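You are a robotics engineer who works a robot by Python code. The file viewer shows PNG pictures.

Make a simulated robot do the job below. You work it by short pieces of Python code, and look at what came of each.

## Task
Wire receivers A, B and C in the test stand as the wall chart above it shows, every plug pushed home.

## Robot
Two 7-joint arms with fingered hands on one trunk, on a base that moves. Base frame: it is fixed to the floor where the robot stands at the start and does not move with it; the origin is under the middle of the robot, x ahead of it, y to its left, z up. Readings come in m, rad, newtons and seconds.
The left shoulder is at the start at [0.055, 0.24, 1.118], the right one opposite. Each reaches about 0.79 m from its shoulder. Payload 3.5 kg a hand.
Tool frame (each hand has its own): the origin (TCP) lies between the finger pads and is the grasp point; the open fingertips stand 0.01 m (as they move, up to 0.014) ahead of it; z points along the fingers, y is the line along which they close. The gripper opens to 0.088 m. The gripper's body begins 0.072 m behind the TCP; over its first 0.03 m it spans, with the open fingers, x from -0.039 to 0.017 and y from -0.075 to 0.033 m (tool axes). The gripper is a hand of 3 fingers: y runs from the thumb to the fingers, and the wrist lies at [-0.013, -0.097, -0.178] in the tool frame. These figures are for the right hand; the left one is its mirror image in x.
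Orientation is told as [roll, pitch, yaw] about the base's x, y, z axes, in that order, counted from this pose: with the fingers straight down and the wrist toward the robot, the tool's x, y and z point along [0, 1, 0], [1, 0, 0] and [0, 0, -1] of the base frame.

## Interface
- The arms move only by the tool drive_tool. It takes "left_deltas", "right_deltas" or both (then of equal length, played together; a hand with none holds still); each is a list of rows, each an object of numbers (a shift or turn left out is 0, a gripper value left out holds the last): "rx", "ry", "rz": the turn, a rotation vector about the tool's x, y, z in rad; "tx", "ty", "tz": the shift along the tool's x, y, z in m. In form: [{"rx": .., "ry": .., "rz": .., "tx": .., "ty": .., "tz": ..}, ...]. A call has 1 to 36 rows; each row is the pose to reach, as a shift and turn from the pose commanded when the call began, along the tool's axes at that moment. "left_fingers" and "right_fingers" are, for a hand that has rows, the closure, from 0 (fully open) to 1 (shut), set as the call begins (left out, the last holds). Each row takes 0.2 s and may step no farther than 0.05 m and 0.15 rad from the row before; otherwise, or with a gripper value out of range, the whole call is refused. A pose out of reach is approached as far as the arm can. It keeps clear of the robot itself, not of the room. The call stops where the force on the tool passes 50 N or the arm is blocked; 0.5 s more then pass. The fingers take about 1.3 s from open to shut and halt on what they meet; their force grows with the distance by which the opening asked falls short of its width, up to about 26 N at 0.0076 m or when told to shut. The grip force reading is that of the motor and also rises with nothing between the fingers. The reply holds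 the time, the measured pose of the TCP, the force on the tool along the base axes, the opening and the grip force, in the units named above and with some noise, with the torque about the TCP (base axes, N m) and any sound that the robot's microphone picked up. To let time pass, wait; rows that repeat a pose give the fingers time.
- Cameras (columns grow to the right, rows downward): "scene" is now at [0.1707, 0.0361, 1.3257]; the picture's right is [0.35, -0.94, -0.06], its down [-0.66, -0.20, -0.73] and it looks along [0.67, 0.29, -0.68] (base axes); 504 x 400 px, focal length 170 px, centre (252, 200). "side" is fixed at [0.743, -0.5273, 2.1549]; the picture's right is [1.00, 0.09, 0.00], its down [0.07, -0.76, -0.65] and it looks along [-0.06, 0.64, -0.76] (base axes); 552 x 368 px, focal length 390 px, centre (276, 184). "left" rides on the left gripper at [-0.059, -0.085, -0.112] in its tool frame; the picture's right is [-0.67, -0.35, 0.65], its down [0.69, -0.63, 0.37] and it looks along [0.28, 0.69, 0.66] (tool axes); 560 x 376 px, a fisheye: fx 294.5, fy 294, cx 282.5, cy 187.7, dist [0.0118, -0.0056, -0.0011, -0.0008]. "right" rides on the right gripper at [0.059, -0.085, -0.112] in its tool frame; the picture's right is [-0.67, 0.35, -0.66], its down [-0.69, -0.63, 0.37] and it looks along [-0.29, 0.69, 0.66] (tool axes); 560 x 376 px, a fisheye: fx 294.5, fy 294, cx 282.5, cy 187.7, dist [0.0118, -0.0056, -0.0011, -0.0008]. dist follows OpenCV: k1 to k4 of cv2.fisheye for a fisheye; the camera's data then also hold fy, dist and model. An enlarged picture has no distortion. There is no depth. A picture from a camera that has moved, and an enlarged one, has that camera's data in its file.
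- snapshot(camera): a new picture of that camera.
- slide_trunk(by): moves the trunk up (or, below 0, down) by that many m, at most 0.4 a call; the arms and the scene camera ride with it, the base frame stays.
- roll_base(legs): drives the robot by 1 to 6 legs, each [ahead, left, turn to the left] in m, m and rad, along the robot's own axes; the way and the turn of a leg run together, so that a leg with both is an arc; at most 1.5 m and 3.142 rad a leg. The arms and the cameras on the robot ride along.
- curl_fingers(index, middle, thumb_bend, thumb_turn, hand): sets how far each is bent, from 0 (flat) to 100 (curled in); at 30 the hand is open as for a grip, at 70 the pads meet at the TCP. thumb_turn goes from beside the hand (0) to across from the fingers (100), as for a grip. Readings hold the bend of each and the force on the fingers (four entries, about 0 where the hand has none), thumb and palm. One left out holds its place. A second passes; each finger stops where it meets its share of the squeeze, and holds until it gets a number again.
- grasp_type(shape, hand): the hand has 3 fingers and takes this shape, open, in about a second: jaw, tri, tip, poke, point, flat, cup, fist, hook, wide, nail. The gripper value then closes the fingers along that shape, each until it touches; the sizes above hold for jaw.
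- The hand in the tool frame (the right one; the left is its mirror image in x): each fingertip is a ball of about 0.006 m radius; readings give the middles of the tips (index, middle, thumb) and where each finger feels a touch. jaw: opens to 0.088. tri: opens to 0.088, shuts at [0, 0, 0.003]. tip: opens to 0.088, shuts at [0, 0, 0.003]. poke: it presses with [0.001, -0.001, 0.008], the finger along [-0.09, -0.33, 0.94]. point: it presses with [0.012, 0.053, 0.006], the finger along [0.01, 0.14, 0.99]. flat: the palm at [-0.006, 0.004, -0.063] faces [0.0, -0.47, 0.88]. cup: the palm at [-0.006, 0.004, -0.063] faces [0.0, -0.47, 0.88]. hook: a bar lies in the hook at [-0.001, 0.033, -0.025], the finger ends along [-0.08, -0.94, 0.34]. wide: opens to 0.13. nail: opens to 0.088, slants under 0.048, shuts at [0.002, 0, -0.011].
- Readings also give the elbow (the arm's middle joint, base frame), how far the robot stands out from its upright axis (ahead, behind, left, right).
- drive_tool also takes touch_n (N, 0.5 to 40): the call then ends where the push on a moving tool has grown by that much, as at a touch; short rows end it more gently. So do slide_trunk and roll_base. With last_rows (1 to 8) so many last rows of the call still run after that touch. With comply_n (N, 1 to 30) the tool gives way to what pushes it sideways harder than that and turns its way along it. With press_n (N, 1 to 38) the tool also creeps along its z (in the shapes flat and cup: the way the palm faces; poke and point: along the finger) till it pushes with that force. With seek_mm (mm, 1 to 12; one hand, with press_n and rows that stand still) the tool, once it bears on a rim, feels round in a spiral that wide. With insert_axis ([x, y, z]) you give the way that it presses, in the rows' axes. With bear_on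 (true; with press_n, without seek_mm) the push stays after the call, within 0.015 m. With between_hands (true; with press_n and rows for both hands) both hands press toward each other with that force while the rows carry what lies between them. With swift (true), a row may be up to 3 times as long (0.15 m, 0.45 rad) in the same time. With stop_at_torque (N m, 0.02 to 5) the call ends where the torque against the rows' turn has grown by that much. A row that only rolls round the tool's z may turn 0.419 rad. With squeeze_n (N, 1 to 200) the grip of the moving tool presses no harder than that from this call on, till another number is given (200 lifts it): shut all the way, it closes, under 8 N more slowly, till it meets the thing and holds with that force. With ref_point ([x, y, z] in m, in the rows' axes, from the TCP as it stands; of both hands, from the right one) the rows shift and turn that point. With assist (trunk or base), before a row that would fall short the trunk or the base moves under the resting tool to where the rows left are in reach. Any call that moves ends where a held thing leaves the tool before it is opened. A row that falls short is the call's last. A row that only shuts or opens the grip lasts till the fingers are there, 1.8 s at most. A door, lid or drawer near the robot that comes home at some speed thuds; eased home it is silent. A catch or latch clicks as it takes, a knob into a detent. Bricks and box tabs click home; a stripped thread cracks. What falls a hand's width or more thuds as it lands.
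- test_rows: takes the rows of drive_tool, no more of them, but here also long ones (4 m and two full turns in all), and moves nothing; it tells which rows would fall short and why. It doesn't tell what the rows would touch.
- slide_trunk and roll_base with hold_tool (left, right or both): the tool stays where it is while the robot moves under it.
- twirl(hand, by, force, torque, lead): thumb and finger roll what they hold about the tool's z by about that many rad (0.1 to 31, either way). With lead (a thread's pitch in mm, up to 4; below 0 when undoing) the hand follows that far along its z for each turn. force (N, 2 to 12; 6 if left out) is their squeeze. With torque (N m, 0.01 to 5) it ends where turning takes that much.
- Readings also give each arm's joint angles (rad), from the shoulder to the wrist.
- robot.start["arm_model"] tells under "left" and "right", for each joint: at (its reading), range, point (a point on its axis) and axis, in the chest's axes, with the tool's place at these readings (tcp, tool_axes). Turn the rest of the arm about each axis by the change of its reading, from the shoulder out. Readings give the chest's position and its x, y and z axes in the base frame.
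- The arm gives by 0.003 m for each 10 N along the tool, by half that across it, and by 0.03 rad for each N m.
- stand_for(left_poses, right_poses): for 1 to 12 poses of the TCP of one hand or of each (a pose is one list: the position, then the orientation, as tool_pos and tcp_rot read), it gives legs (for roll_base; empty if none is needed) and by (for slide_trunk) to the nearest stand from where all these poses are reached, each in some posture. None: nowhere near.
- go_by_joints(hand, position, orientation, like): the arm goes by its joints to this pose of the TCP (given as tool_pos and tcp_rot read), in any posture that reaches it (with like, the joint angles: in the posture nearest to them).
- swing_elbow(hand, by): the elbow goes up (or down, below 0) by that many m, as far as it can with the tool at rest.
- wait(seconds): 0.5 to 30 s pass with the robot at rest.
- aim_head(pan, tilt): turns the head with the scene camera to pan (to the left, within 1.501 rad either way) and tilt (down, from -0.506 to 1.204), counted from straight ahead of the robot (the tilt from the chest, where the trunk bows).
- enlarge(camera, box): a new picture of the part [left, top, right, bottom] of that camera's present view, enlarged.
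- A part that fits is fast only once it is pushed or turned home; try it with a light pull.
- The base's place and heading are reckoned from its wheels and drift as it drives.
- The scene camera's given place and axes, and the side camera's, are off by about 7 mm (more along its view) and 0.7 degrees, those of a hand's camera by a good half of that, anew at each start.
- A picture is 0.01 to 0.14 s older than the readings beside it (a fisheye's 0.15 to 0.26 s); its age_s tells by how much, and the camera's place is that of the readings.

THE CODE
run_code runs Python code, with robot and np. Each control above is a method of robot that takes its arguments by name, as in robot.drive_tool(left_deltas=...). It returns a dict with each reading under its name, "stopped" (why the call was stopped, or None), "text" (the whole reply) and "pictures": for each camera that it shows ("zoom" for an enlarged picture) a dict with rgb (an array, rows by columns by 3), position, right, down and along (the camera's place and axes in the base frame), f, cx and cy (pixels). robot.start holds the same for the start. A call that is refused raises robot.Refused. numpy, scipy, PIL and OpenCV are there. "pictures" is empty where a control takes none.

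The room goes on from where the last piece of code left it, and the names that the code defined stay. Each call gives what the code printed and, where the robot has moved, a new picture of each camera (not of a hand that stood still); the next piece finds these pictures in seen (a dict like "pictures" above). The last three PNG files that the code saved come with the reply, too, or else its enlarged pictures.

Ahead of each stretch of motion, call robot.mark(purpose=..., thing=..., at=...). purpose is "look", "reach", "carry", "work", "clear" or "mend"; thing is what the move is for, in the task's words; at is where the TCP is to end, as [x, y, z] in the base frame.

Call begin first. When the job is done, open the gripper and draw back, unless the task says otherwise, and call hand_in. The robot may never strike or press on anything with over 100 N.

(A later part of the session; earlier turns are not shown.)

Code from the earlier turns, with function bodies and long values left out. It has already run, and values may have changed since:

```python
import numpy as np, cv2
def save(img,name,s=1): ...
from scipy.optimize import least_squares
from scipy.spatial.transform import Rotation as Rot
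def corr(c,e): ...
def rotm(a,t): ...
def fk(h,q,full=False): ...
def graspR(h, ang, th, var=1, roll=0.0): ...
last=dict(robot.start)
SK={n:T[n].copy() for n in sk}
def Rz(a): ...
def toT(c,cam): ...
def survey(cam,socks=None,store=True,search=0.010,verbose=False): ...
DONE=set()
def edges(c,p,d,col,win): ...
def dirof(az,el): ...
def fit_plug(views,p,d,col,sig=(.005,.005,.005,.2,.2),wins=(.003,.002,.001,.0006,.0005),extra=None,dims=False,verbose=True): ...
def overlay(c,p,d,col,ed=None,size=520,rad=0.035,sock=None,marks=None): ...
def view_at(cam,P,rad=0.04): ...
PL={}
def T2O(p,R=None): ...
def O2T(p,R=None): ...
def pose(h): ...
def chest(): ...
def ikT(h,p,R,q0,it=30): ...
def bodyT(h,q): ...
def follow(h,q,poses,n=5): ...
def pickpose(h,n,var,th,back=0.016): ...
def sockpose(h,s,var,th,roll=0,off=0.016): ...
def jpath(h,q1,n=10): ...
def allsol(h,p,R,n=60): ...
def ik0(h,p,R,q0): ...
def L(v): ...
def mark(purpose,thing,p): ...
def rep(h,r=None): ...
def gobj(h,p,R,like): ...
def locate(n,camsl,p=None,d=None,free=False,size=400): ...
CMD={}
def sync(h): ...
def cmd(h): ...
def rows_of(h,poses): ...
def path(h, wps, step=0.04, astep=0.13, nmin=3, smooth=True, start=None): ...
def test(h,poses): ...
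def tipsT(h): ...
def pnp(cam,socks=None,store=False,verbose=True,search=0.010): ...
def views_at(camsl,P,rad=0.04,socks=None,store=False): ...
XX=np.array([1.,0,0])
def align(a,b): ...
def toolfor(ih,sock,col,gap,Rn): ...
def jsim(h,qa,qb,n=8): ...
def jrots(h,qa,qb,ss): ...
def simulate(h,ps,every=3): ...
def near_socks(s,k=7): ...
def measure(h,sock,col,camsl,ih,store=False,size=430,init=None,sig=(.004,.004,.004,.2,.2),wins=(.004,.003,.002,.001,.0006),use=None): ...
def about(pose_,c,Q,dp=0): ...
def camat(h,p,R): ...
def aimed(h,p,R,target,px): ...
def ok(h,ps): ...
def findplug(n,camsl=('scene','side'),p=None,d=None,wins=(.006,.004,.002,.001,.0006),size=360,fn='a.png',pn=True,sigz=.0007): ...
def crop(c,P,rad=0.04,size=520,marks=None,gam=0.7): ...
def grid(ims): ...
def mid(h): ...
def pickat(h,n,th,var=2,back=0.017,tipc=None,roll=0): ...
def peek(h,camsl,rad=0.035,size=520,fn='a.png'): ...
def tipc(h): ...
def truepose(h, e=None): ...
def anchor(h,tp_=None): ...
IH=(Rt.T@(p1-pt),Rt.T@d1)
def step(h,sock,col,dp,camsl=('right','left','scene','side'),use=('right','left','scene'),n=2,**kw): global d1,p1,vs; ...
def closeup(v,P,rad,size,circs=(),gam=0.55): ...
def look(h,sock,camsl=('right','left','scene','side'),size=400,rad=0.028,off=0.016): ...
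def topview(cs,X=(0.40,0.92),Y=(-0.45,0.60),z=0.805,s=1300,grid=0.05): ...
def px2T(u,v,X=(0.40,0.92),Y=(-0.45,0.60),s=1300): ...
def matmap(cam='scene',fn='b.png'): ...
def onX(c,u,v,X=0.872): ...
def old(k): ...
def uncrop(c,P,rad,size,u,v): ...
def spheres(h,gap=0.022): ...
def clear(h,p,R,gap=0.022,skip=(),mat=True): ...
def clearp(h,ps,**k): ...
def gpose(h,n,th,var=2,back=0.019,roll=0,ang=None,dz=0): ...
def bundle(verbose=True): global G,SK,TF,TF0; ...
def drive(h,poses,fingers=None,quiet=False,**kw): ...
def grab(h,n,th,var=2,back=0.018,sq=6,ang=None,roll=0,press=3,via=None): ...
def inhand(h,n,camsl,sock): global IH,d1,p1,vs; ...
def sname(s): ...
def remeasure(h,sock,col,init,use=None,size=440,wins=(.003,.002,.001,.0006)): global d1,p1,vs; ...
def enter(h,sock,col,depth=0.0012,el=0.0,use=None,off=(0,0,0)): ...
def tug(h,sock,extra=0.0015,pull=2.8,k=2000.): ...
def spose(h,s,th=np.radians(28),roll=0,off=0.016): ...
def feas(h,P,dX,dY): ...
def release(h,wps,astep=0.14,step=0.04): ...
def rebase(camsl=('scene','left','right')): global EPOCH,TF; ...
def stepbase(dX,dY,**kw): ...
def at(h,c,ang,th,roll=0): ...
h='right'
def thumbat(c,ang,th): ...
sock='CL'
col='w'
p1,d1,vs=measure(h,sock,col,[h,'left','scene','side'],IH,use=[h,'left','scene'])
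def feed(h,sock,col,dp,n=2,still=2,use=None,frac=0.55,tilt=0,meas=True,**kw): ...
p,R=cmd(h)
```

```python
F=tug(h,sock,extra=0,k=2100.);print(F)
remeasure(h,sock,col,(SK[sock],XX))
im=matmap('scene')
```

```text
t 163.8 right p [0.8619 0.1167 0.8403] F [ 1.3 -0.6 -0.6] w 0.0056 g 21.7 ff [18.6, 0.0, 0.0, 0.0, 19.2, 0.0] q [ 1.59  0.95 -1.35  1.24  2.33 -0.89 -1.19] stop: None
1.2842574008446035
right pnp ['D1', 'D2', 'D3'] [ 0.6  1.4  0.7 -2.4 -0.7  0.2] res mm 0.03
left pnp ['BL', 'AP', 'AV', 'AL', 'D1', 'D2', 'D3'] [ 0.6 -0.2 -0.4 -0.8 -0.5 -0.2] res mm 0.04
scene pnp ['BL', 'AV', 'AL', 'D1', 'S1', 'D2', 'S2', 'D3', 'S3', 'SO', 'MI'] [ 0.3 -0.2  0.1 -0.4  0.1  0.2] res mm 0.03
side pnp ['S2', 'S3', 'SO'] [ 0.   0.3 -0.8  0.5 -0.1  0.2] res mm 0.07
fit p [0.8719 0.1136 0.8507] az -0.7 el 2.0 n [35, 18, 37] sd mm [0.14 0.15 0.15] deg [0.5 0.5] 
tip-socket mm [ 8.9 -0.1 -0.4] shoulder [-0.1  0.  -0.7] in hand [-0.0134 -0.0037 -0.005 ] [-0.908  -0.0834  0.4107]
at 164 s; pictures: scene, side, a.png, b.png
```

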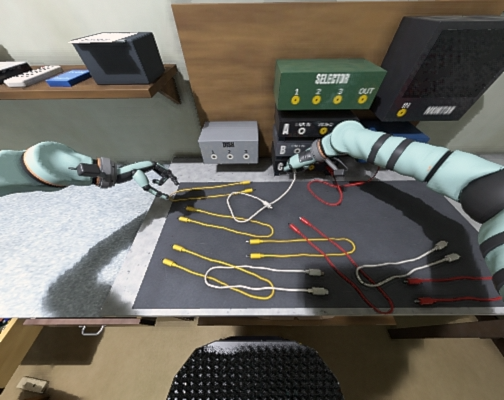

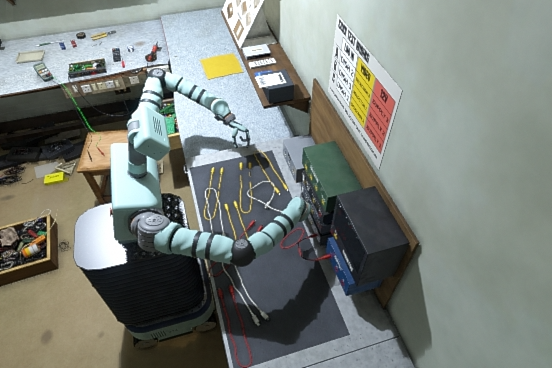

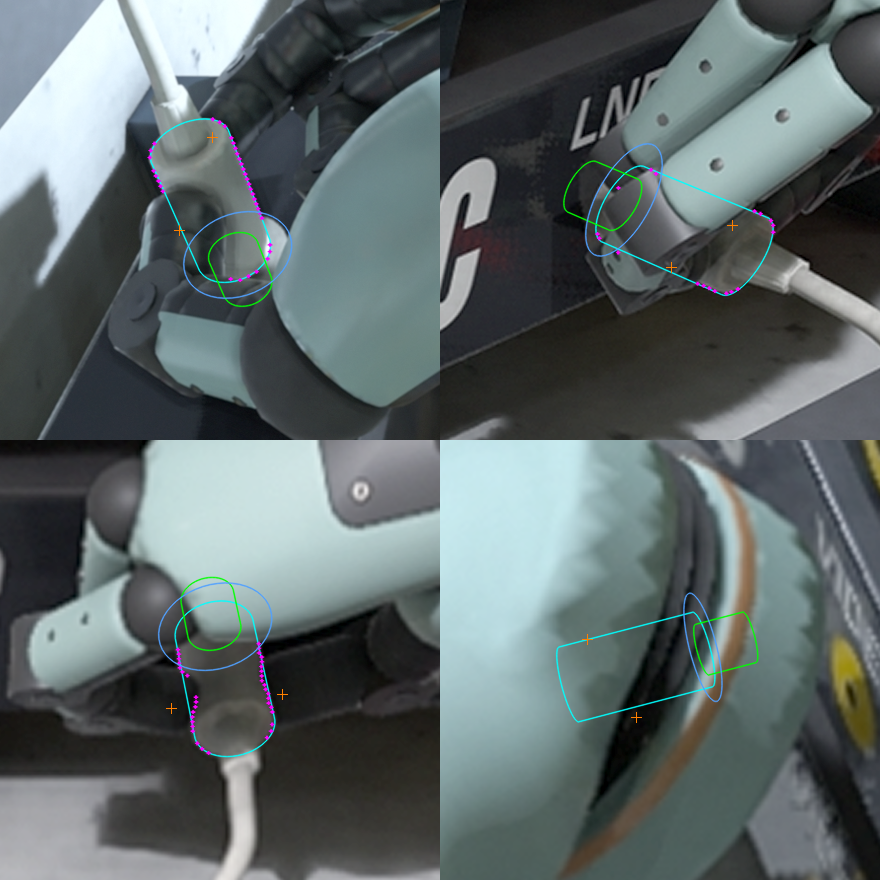

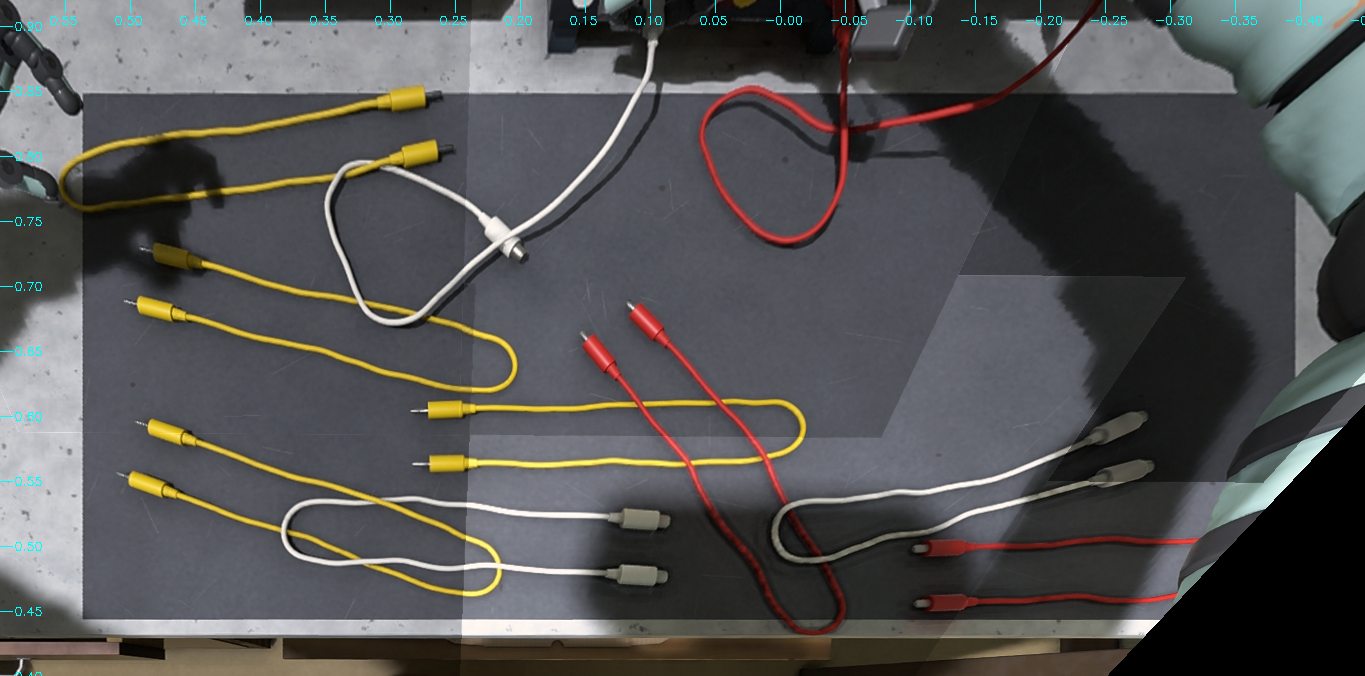

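```python
DONE.add('CL')
c=np.array([0.75,0.26,0.82])
vs=[view_at(k,c,0.13) for k in('scene','side','left','right')]
save(grid([crop(v,c,0.12,620,gam=0.85) for v in vs if v is not None]),'a.png')
findplug('w2b',('scene','side','left','right'),p=[0.729,0.206],d=dirof(np.radians(-130),0),fn='b.png')
findplug('y4a',('scene','side','left','right'),fn='c.png')
```

```text
fit p [0.726  0.2043 0.8084] az -133.7 el -0.0 n [43, 43, 50, 39] sd mm [0.1 0.1 0.1] deg [0.4 0.4] 
fit p [0.8022 0.2642 0.8074] az -76.6 el -0.4 n [56, 52, 58, 53] sd mm [0.11 0.1  0.13] deg [0.4 0.4]
at 164 s; pictures: a.png, b.png, c.png
```

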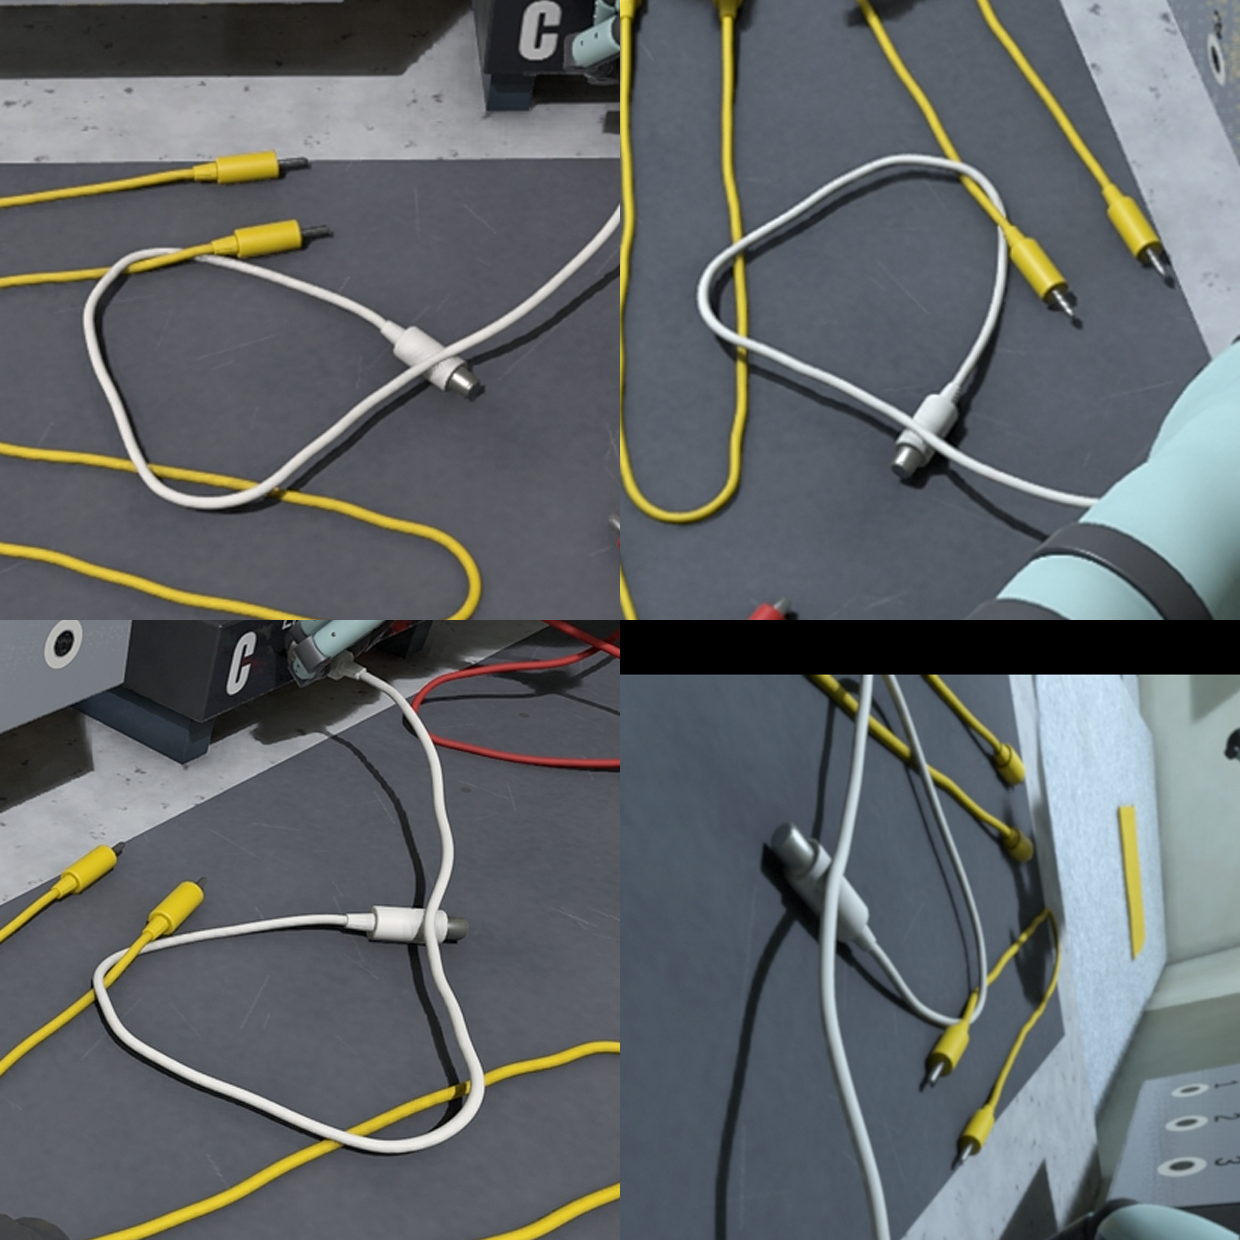

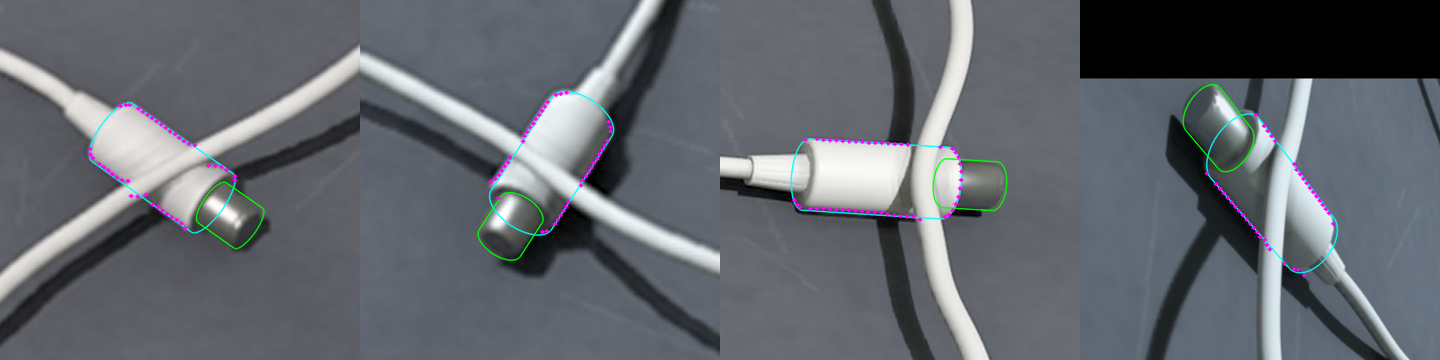

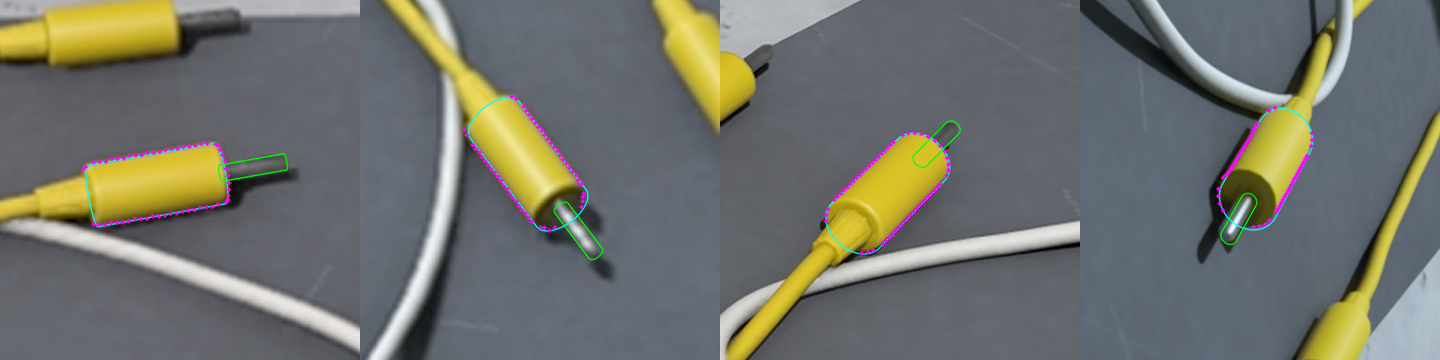

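```python
TH=np.radians(36)
hov=gpose(h,'w2b',TH,back=0.019,dz=0.022)
ps=release(h,[at(h,[0.79,0.14,0.905],np.radians(-35),np.radians(30)),at(h,[0.752,0.215,0.875],np.radians(-115),TH),hov])
clearp(h,ps[3:],gap=0.03,skip=('CL',));print(len(ps));assert ok(h,ps)
p,R=cmd(h);mark('clear','white lead plug in '+sname('CL'),ps[5][0])
r=drive(h,ps[:6],fingers=0.72,squeeze_n=200)
mark('reach','white lead plug',hov[0])
r=drive(h,ps[6:])
anchor(h)
findplug('w2b',('right','scene','side','left'))
peek(h,('right','scene','left'),rad=0.05,size=420,fn='b.png')
```

```text
clearance 24.9 mm midPIP-rec row 0/19
22
t 166.2 right p [0.8195 0.1266 0.8843] F [0.2 1.4 0.3] w 0.0247 g 0.1 ff [0.0, 0.0, 0.1, 0.1, 0.1, 0.1] q [ 1.96  1.12 -1.78  1.7   1.68 -0.52 -0.22] stop: None
t 169.8 right p [0.7329 0.2157 0.8199] F [-0.3 -0.2  0.2] w 0.0247 g 0.1 ff [0.0, 0.0, 0.0, 0.0, 0.1, 0.0] q [ 2.08  0.11 -2.06  0.94  2.5  -2.2   2.42] stop: None
right pnp ['BL', 'AL'] [ 2.6 -1.5 -1.9  0.   1.6 -1.9] res mm 0.09
fit p [0.7258 0.2043 0.8087] az -133.7 el 0.1 n [20, 42, 42, 29] sd mm [0.14 0.13 0.14] deg [0.5 0.4]
at 170 s; pictures: scene, right, side, a.png, b.png
```

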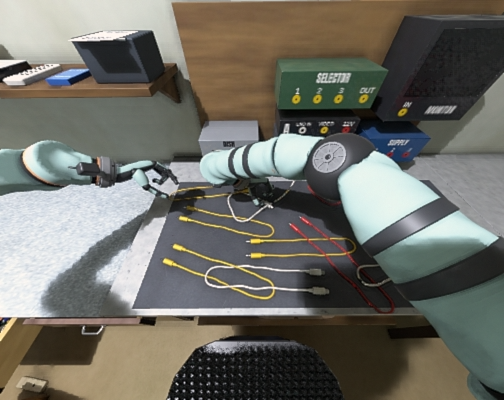

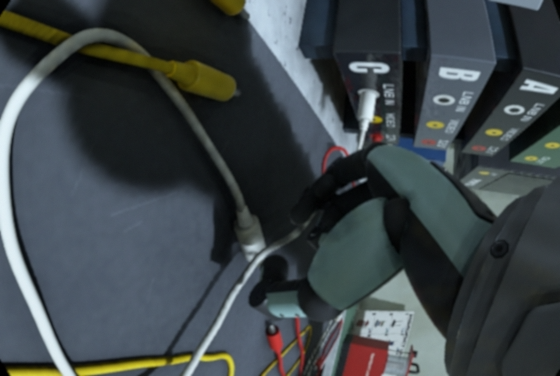

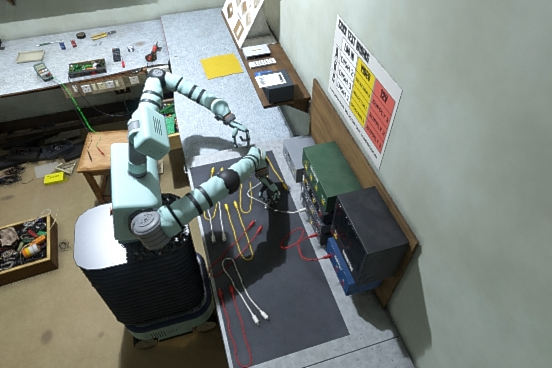

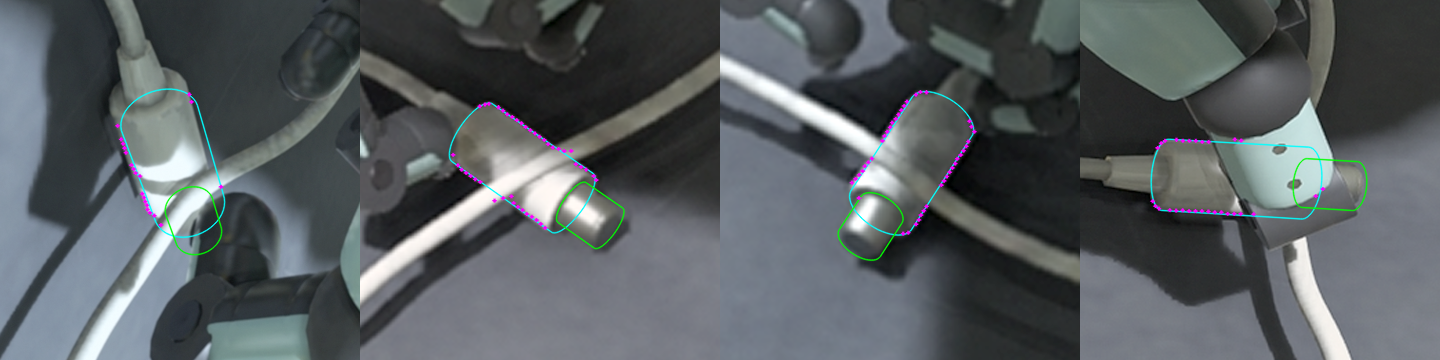

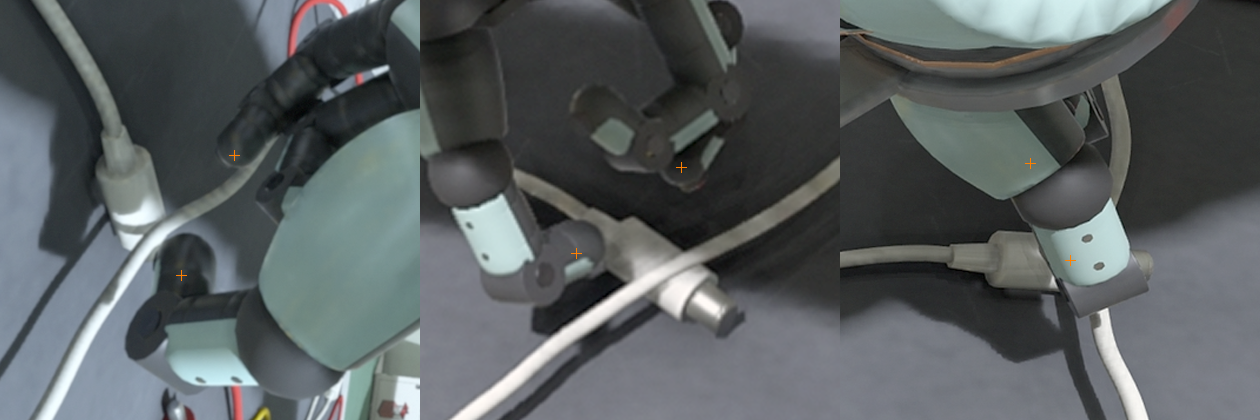

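```python
e=pnp('right',search=0.016)
pp,dd=PL['w2b'];v=view_at('right',pp-0.013*dd,0.045)
save(np.hstack([overlay(v,pp,dd,'w',None,size=420),overlay(corr(v,e),pp,dd,'w',None,size=420)]),'a.png')
print(pose(h)[0],truepose(h,e)[0],cmd(h)[0],hov[0],last[h+'_joint angles'])
q=np.array(last[h+'_joint angles']);pc,Rc=chest();pf,Rf=fk(h,q)[:2];print('fk',Rc@pf+pc)
```

```text
right pnp ['BL', 'AL'] [ 2.7 -1.5 -1.9  0.   1.6 -1.9] res mm 0.09
[0.7329 0.2157 0.8199] [0.7364 0.2171 0.8237] [0.7353 0.2167 0.8226] [0.7342 0.2122 0.8208] [2.079, 0.113, -2.061, 0.941, 2.505, -2.196, 2.423]
fk [0.7325 0.2142 0.8234]
at 170 s; pictures: a.png
```

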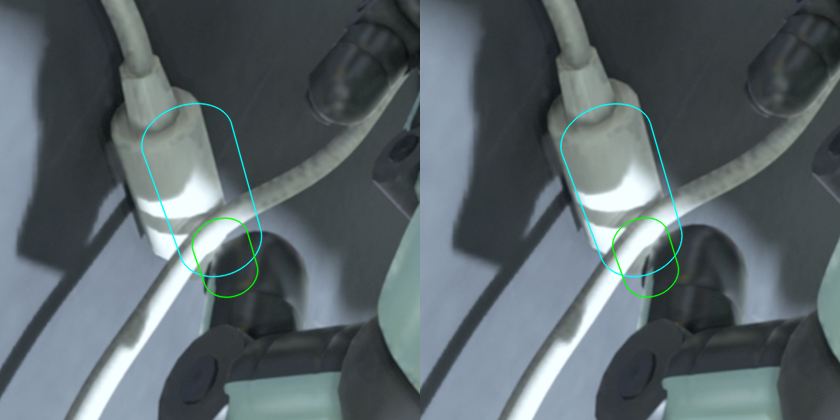

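```python
def pnp2(cam,n,show=True):
    pp,dd=PL[n];v=survey(cam,store=False,search=0.014);base=toT(v['raw'],cam);M=np.array([base['right'],base['down'],base['along']]).T
    z=view_at(cam,pp-0.013*dd,0.045);e=pnp(cam,verbose=False,search=0.014)
    for it in range(3):
        zc=corr(z,e);pf,df,ed=fit_plug([zc],pp,dd,n[0],sig=(.004,.004,.004,.03,.03),wins=(.005,.003,.002,.001,.0006) if it==0 else (.002,.001,.0006))
        Mc=M@Rot.from_rotvec(e[3:]).as_matrix();b=(pf-0.018*df-zc['position'])@Mc;b/=np.linalg.norm(b)
        P=np.array([SK[k] for k in v['o']]+[pp-0.018*dd]);O=np.array(list(v['o'].values())+[b])
        def f(e):
            d=(P-base['position']-M@e[:3])@(M@Rot.from_rotvec(e[3:]).as_matrix());ds=np.linalg.norm(d,axis=1)[:,None]
            return np.r_[((d/ds-O)*ds/0.0003).ravel(),e/[.002,.002,.002,.004,.004,.004]]
        s=least_squares(f,e,x_scale=.001);e=s.x
    print(list(v['o']),np.round(e*1000,1),'res',np.round(s.fun[:-6]*0.3,1))
    if show: save(overlay(corr(z,e),pp,dd,n[0],None,size=420),'a.png')
    return e
findplug('w2b',('scene','side','left'),fn=None)
e=pnp2('right','w2b');print(truepose(h,e)[0],pose(h)[0])
```

```text
fit p [0.7258 0.2043 0.8089] az -133.7 el 0.2 n [41, 42, 31] sd mm [0.15 0.13 0.15] deg [0.5 0.5] 
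fit p [0.7288 0.2054 0.8062] az -135.3 el -0.1 n [51] sd mm [0.27 0.94 0.44] deg [1.  0.9] 
fit p [0.7259 0.2043 0.8084] az -134.8 el 0.3 n [51] sd mm [0.27 0.93 0.43] deg [1.  0.9] 
fit p [0.7259 0.2043 0.8084] az -134.8 el 0.4 n [51] sd mm [0.27 0.94 0.44] deg [1.  0.9] 
['BL', 'AL'] [  4.4   2.1  -1.9   3.7  -0.2 -17.2] res [-0.2 -0.5 -0.1 -0.1  0.   0.1  0.3  0.5 -0. ]
[0.7336 0.2159 0.8258] [0.7329 0.2157 0.8199]
at 170 s; pictures: a.png
```

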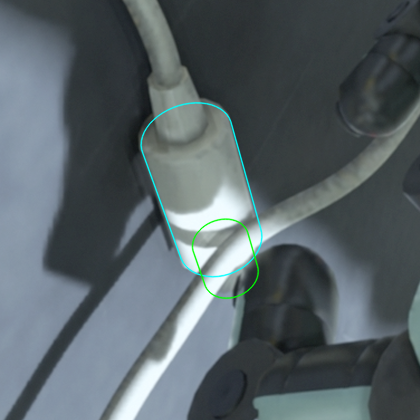

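```python
CMD[h]=T2O(np.array([0.7333,0.2157,0.8225]),cmd(h)[1])
sep=grab(h,'w2b',TH,back=0.0195)
inhand(h,'w2b',('right','scene','side','left'),'D1')
```

```text
t 171.9 right p [0.7358 0.2101 0.7998] F [-1.7 -1.3  3.8] w 0.0247 g 0.0 ff [2.1, 0.0, 0.0, 0.0, 1.7, 0.1] q [ 2.02  0.11 -2.03  0.91  2.44 -2.2   2.43] stop: None
t 173.6 right p [0.7357 0.21   0.8001] F [ 1.5 -2.6  3.5] w 0.0104 g 5.8 ff [7.2, 0.0, 0.0, 0.0, 4.1, 0.1] q [ 2.01  0.11 -2.03  0.91  2.44 -2.21  2.42] stop: None
[[ 0.0029  0.0102 -0.0109]
 [ 0.0024 -0.0126 -0.0122]] [[0.0047, 0.0061, -0.0077], None, [0.0025, -0.0082, -0.0117]]
tip separation 22.8
right pnp ['BP', 'BV', 'BL', 'AP', 'AV', 'AL', 'SO'] [-1.1  3.2 -0.3 -1.1 -1.4  0.3] res mm 0.02
scene pnp ['AP', 'AV', 'AL', 'S1', 'P2', 'S2', 'P3', 'S3', 'SO', 'MI'] [ 0.4 -0.2  0.1 -0.4  0.1  0.1] res mm 0.02
side pnp ['P2', 'S2', 'S3', 'SO', 'MI'] [-0.7 -0.1 -3.5  0.1  0.2 -0.2] res mm 0.04
left pnp ['AP', 'AV', 'AL', 'D1', 'D2', 'D3'] [ 2.  -0.6  0.6 -0.8 -0.2 -0.2] res mm 0.03
fit p [0.7265 0.2041 0.8083] az -133.9 el 0.4 n [31, 32, 37, 20] sd mm [0.11 0.11 0.14] deg [0.5 0.5] 
tip-socket mm [-151.7 -196.   -93. ] shoulder [-145.5 -189.5  -93. ] in hand [-0.0134 -0.0025 -0.0004] [-0.811  -0.0021  0.585 ]
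right pnp ['BP', 'BV', 'BL', 'AP', 'AV', 'AL', 'SO'] [-1.1  3.2 -0.3 -1.2 -1.5  0.3] res mm 0.02
IH (array([-0.0126, -0.001 , -0.0007]), array([-0.8116, -0.0038,  0.5842]))
at 174 s; pictures: scene, right, side, a.png
```

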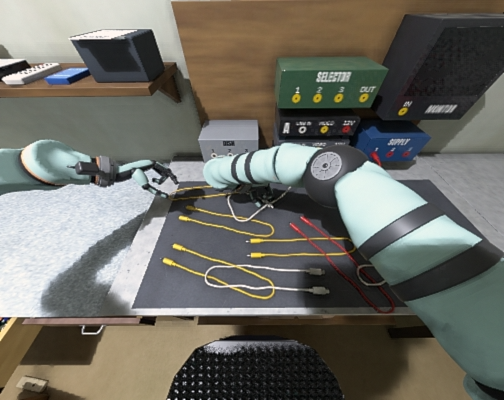

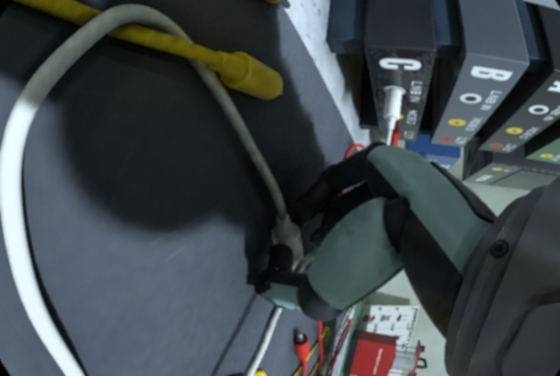

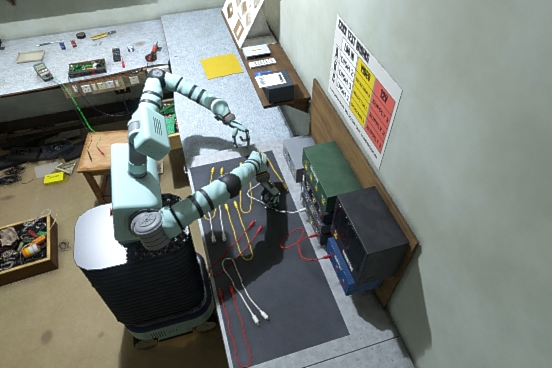

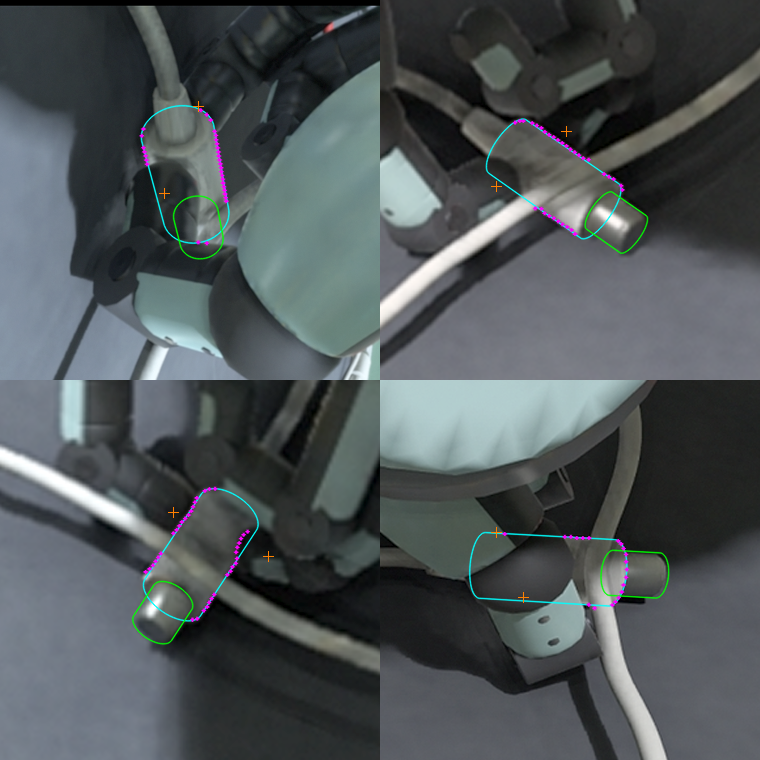

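```python
sock='D1';col='w'
p,R=cmd(h);c0=p+R@tipc(h);print(c0)
W1=at(h,[0.753,0.243,0.8165],np.radians(-131),np.radians(25));W2=at(h,[0.746,0.262,0.85],np.radians(-118),np.radians(32))
s0=(p+[0.001,0.001,0.003],R)
ps=[s0]+path(h,[W1,W2],start=s0,step=0.012,astep=0.07)
clearp(h,ps,gap=0.01,mat=False);print(len(ps));assert ok(h,ps)
mark('carry','white lead plug to '+sname(sock),toolfor(IH,sock,col,0.006,graspR(h,0,TH,2))[0])
r=drive(h,ps);t=np.array(last[h+'_fingertips']);print(np.linalg.norm(t[0]-t[2]))
c=np.array([0.75,0.26,0.82])
vs=[view_at(k,c,0.13) for k in('scene','side','left','right')]
save(grid([crop(v,c,0.12,500,gam=0.85) for v in vs if v is not None]),'a.png')
```

```text
[0.7402 0.2167 0.807 ]
clearance 71.6 mm idxMCP-dish row 4/9
9
t 175.9 right p [0.7445 0.2562 0.8402] F [-0.2 -0.1 -0.3] w 0.0089 g 2.7 ff [3.2, 0.1, 0.0, 0.0, 3.0, 0.0] q [ 2.12  0.14 -1.92  1.05  2.24 -2.09  2.27] stop: None
0.02220517957594579
at 177 s; pictures: scene, right, side, a.png
```

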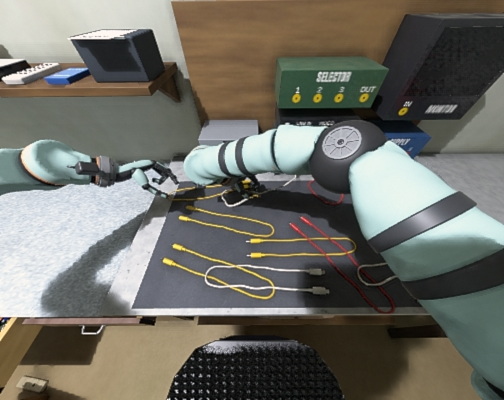

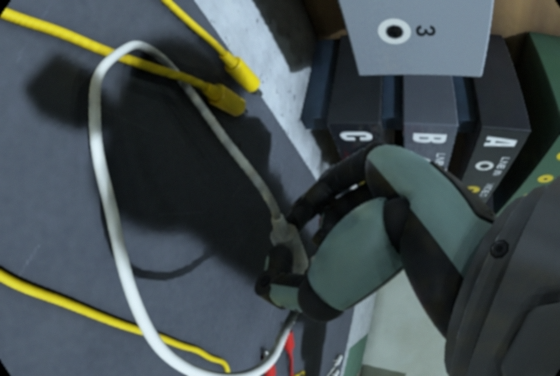

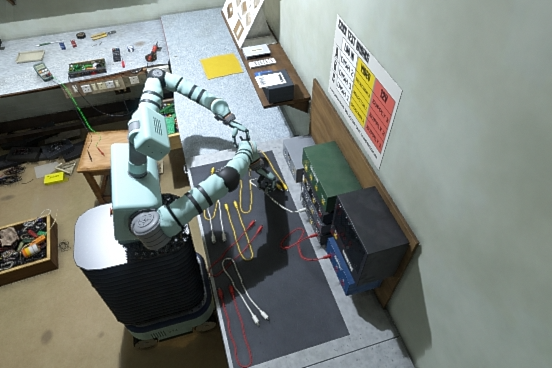

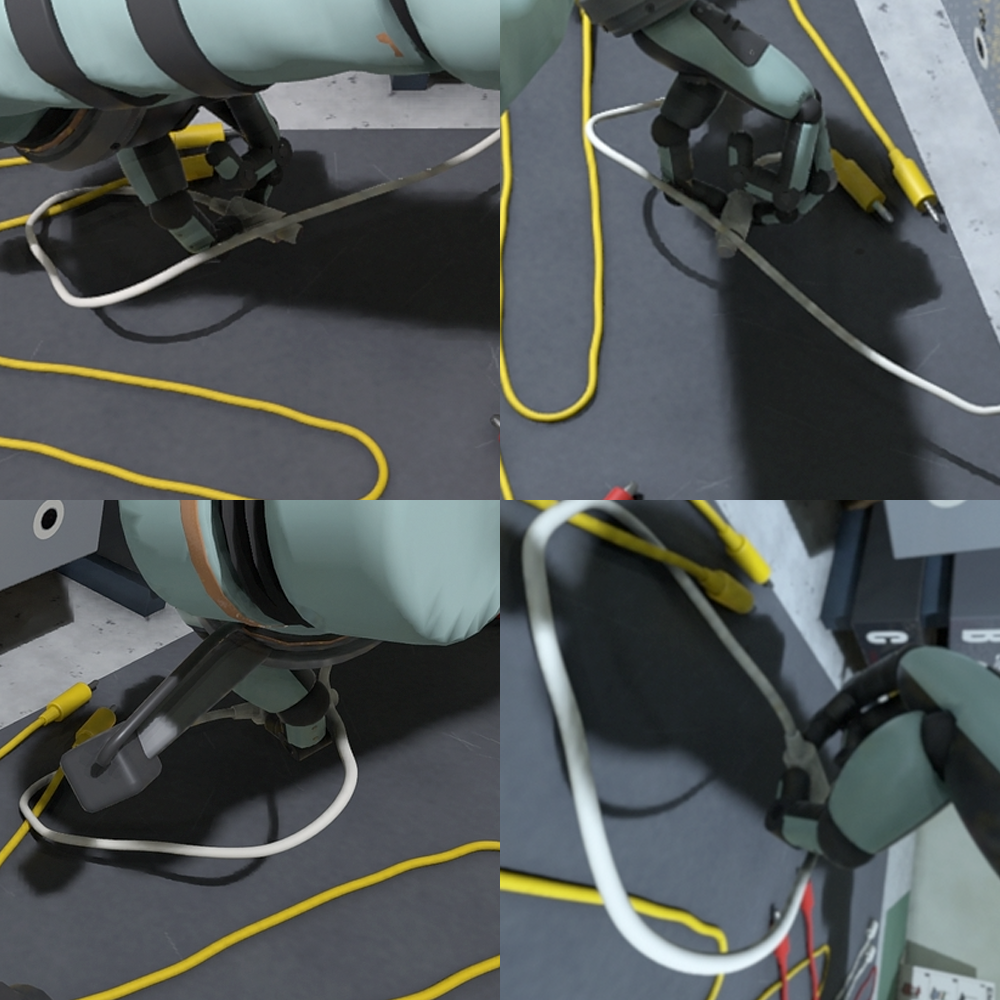

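```python
W3=at(h,[0.752,0.275,0.862],np.radians(-72),np.radians(22));W4=at(h,[0.745,0.30,0.868],np.radians(-28),np.radians(30))
ps=path(h,[W3,W4],step=0.02,astep=0.12);ps+=[ps[-1]]
clearp(h,ps,gap=0.01,mat=False);print(len(ps));assert ok(h,ps)
r=drive(h,ps);t=np.array(last[h+'_fingertips']);print(np.linalg.norm(t[0]-t[2]))
c=np.array([0.76,0.29,0.83])
vs=[view_at(k,c,0.14) for k in('scene','side','left','right')]
save(grid([crop(v,c,0.13,520,gam=0.85) for v in vs if v is not None]),'b.png')
p1,d1,vs=measure(h,sock,col,[h,'left','scene','side'],IH,size=300)
```

```text
clearance 75.8 mm idxPIP-dish row 3/16
16
t 181.6 right p [0.7517 0.2977 0.8596] F [ 0.3  0.5 -0.5] w 0.0089 g 2.6 ff [2.5, 0.1, 0.0, 0.0, 2.4, 0.0] q [ 1.93  0.67 -1.63  1.79  1.12 -1.08  0.96] stop: None
0.021735224866561653
right no sockets seen
left pnp ['CV', 'BP', 'BV', 'BL', 'AP', 'AV', 'AL', 'D1', 'D2', 'D3'] [ 2.3 -0.8  1.  -1.2 -0.5  0.1] res mm 0.06
scene pnp ['AP', 'AV', 'AL', 'D1', 'S1', 'D2', 'S2', 'D3', 'S3', 'SO', 'MI'] [ 0.5  0.   0.1 -0.  -0.1  0.1] res mm 0.02
side pnp ['S2', 'S3', 'SO'] [ 0.   0.3 -0.8  0.5 -0.1  0.3] res mm 0.06
fit p [0.7623 0.2908 0.8666] az -25.0 el -1.0 n [4, 6, 8, 10] sd mm [0.32 0.67 1.09] deg [1.9 2.9] 
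tip-socket mm [-101.5 -106.6  -34.9] shoulder [-109.7 -102.8  -34.7] in hand [-0.0145 -0.001   0.0001] [-0.8593  0.0571  0.5083]
at 182 s; pictures: scene, right, side, b.png, a.png
```

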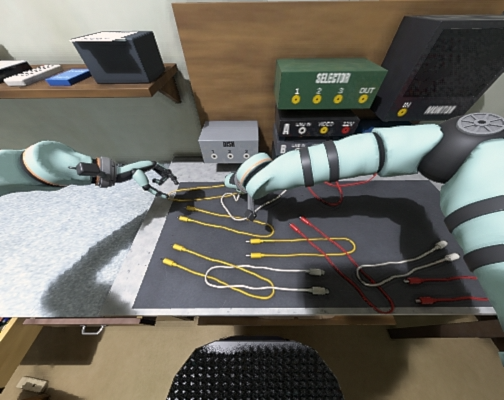

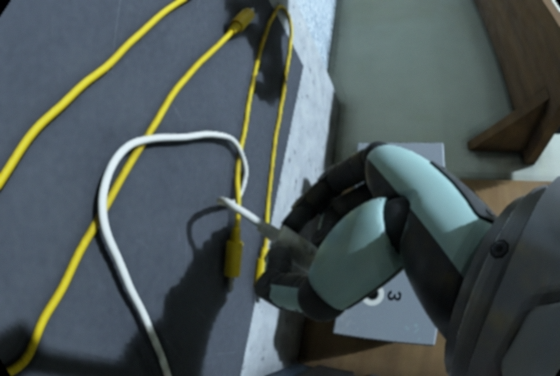

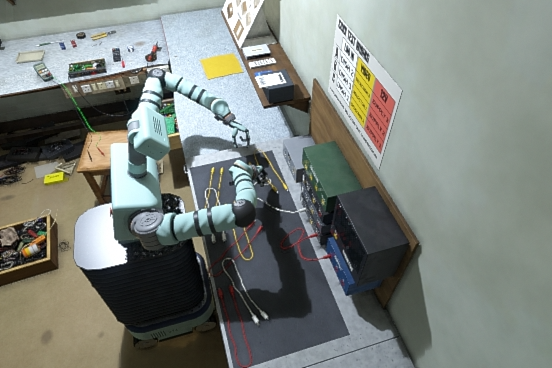

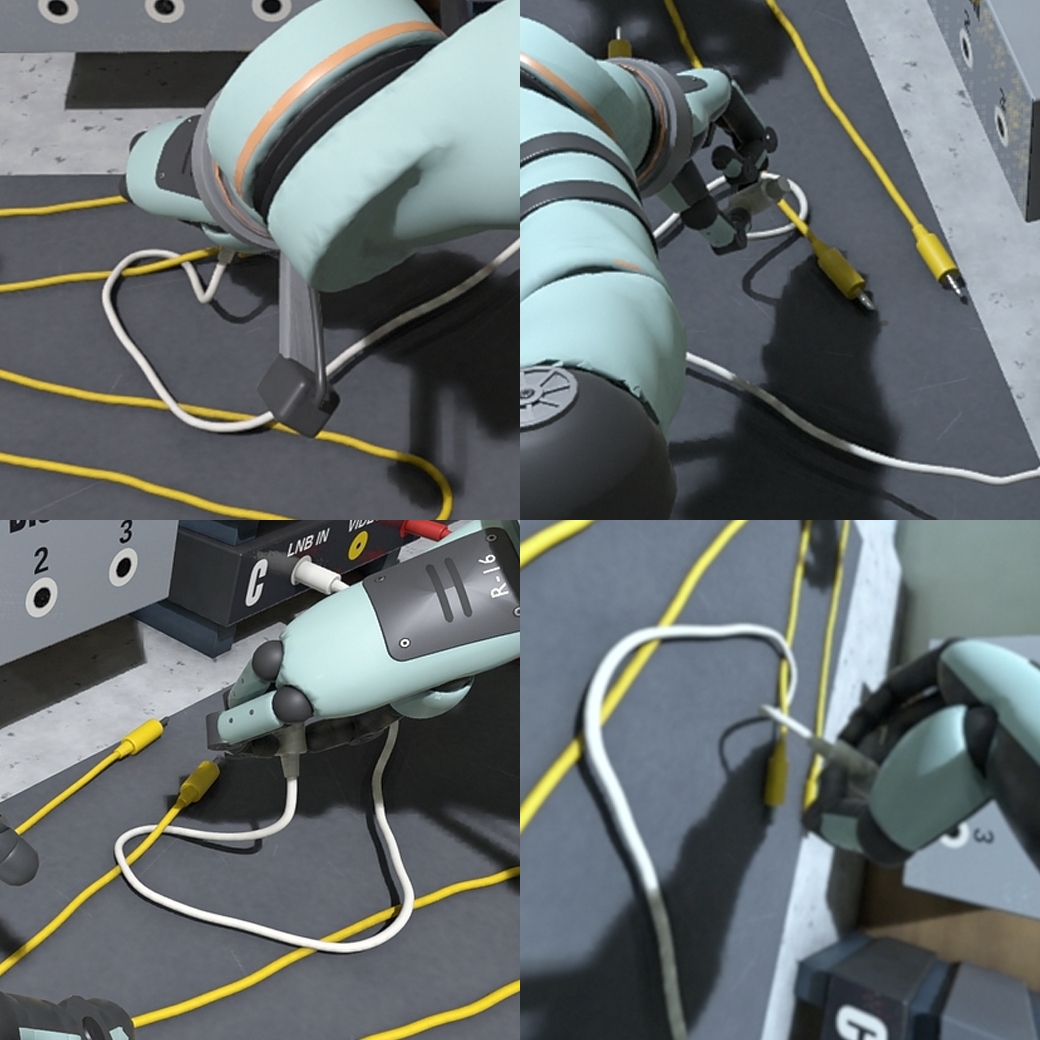

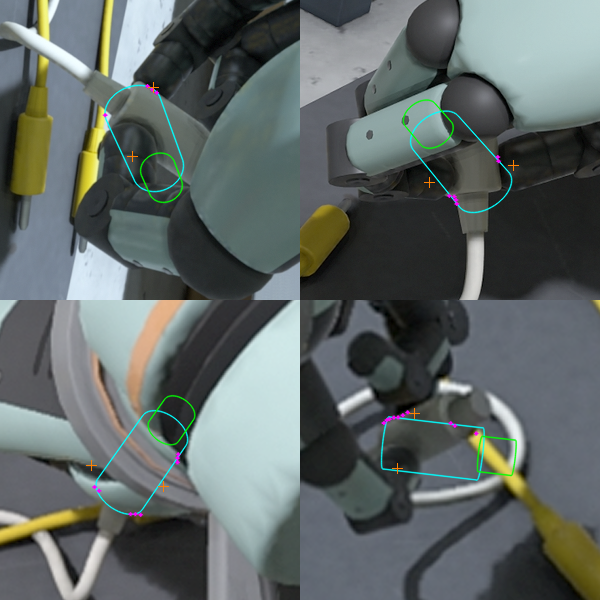

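```python
p,R=pose(h);c=p+R@np.array(last[h+'_fingertips'])[[0,2]].mean(0);d0=dirof(np.radians(-25),np.radians(35))
p1,d1,vs=measure(h,sock,col,[h,'left','scene','side'],None,init=(c+0.019*d0,d0),size=400,wins=(.005,.003,.002,.001,.0006))
IH=(R.T@(p1-p),R.T@d1);print(IH,last[h+'_fingertips'],np.degrees(np.arcsin(IH[1][2])))
q0=np.array(last[h+'_joint angles'])
for th in(-5,0,5,10,15,20,25,30):
  for roll in (0,15,30):
    P=spose(h,'D1',np.radians(th),np.radians(roll),off=0.021);q,e,m=ik0(h,*P,[1.9,0.5,-1.5,1.0,1.8,-1.0,0.0]);print(th,roll,np.round(q,2),round(e,4),round(m,2),clear(h,*P,gap=0.01))
```

```text
right no sockets seen
left pnp ['CV', 'BP', 'BV', 'BL', 'AP', 'AV', 'AL', 'D1', 'D2', 'D3'] [ 2.3 -0.8  1.  -1.2 -0.6  0.1] res mm 0.06
scene pnp ['AP', 'AV', 'AL', 'D1', 'S1', 'D2', 'S2', 'D3', 'S3', 'SO', 'MI'] [ 0.5  0.   0.1 -0.  -0.1  0.1] res mm 0.02
side pnp ['S2', 'S3', 'SO', 'MI'] [-0.1  0.4 -2.8  0.5 -0.2  0.4] res mm 0.04
fit p [0.7583 0.2937 0.8809] az -26.4 el 41.0 n [30, 11, 15, 21] sd mm [0.52 0.22 0.43] deg [1.5 1.6] 
tip-socket mm [-107.6 -102.9  -14.6] shoulder [-113.7  -99.9  -20.5] in hand [-0.0172 -0.0002 -0.0147] [-0.9797  0.0293 -0.1981]
(array([-0.0172, -0.0002, -0.0147]), array([-0.9797,  0.0293, -0.1981])) [[0.0029, 0.0093, -0.01], [-0.0066, -0.0031, -0.0451], [0.0014, -0.0123, -0.0119]] -11.42460081463661
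-5 0 [ 1.83  0.14 -1.22  0.43  2.51 -1.5  -0.55] 0.0822 0.35 (np.float64(-0.006001021192883656), 'palm1', 'dish')
-5 15 [ 1.76  0.17 -1.12  0.43  2.61 -1.38 -0.76] 0.0648 0.25 (np.float64(-0.005775680707782428), 'palm5', 'dish')
-5 30 [ 1.77  0.02 -0.92  0.03  2.8  -1.51 -1.05] 0.0512 0.0 (np.float64(-0.021630279927706476), 'palm5', 'dish')
0 0 [ 1.84  0.14 -1.21  0.43  2.44 -1.42 -0.6 ] 0.0672 0.4 (np.float64(-0.0007262375963407227), 'palm1', 'dish')
0 15 [ 1.76  0.2  -1.13  0.5   2.54 -1.26 -0.8 ] 0.0489 0.32 (np.float64(-0.0027876602540169194), 'palm5', 'dish')
0 30 [ 1.78  0.02 -0.88  0.03  2.73 -1.42 -1.13] 0.0341 0.0 (np.float64(-0.0143384758851706), 'w2', 'dish')
5 0 [ 1.85  0.13 -1.21  0.43  2.36 -1.35 -0.66] 0.0512 0.4 (np.float64(0.0020292139005634383), 'midPIP', 'dish')
5 15 [ 1.77  0.16 -1.08  0.43  2.46 -1.22 -0.87] 0.0302 0.4 (np.float64(0.0020102812462512235), 'palm5', 'dish')
5 30 [ 1.78  0.03 -0.82  0.07  2.62 -1.32 -1.2 ] 0.0131 0.03 (np.float64(-0.007830250932117668), 'w2', 'dish')
10 0 [ 1.86  0.12 -1.2   0.43  2.28 -1.27 -0.71] 0.0338 0.4 (np.float64(0.0036419221076852207), 'midPIP', 'dish')
10 15 [ 1.84  0.05 -1.    0.2   2.41 -1.22 -1.01] 0.0033 0.16 (np.float64(0.0036419221076852207), 'midPIP', 'dish')
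10 30 [ 1.66  0.17 -0.84  0.45  2.43 -1.09 -1.12] 0.0 0.42 (np.float64(-0.007), 'flange', 'dish')
15 0 [ 1.94 -0.04 -1.13  0.08  2.28 -1.27 -0.92] 0.0078 0.05 (np.float64(0.005325850938129546), 'midPIP', 'dish')
15 15 [ 1.75  0.2  -1.05  0.56  2.24 -1.02 -0.9 ] 0.0 0.53 (np.float64(0.005325850938129546), 'midPIP', 'dish')
15 30 [ 1.6   0.25 -0.89  0.69  2.31 -0.91 -1.09] 0.0 0.55 (np.float64(0.0021433006063190712), 'flange', 'dish')
20 0 [ 1.87  0.14 -1.2   0.5   2.12 -1.09 -0.76] 0.0 0.47 (np.float64(0.007068184676712559), 'midPIP', 'dish')
20 15 [ 1.72  0.28 -1.11  0.75  2.12 -0.88 -0.85] 0.0 0.68 (np.float64(0.007068184676712559), 'midPIP', 'dish')
20 30 [ 1.56  0.3  -0.93  0.83  2.2  -0.75 -1.06] 0.0 0.66 (np.float64(0.007068184676712559), 'midPIP', 'dish')
25 0 [ 1.85  0.22 -1.26  0.71  1.99 -0.97 -0.68] 0.0 0.62 (np.float64(0.008855663111633778), 'midPIP', 'dish')
25 15 [ 1.72  0.33 -1.18  0.88  2.01 -0.73 -0.79] 0.0 0.73 (np.float64(0.008855663111633778), 'midPIP', 'dish')
25 30 [ 1.55  0.35 -0.99  0.95  2.08 -0.61 -1.03] 0.0 0.75 (np.float64(0.008855663111633778), 'midPIP', 'dish')
30 0 [ 1.84  0.28 -1.32  0.84  1.86 -0.85 -0.61] 0.0 0.68 (np.float64(0.010674682452694546), 'midPIP', 'dish')
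30 15 [ 1.72  0.38 -1.25  0.99  1.86 -0.6  -0.71] 0.0 0.78 (np.float64(0.010674682452694546), 'midPIP', 'dish')
30 30 [ 1.56  0.39 -1.09  1.04  1.99 -0.44 -0.99] 0.0 0.79 (np.float64(0.010674682452694546), 'midPIP', 'dish')
at 182 s; pictures: a.png
```

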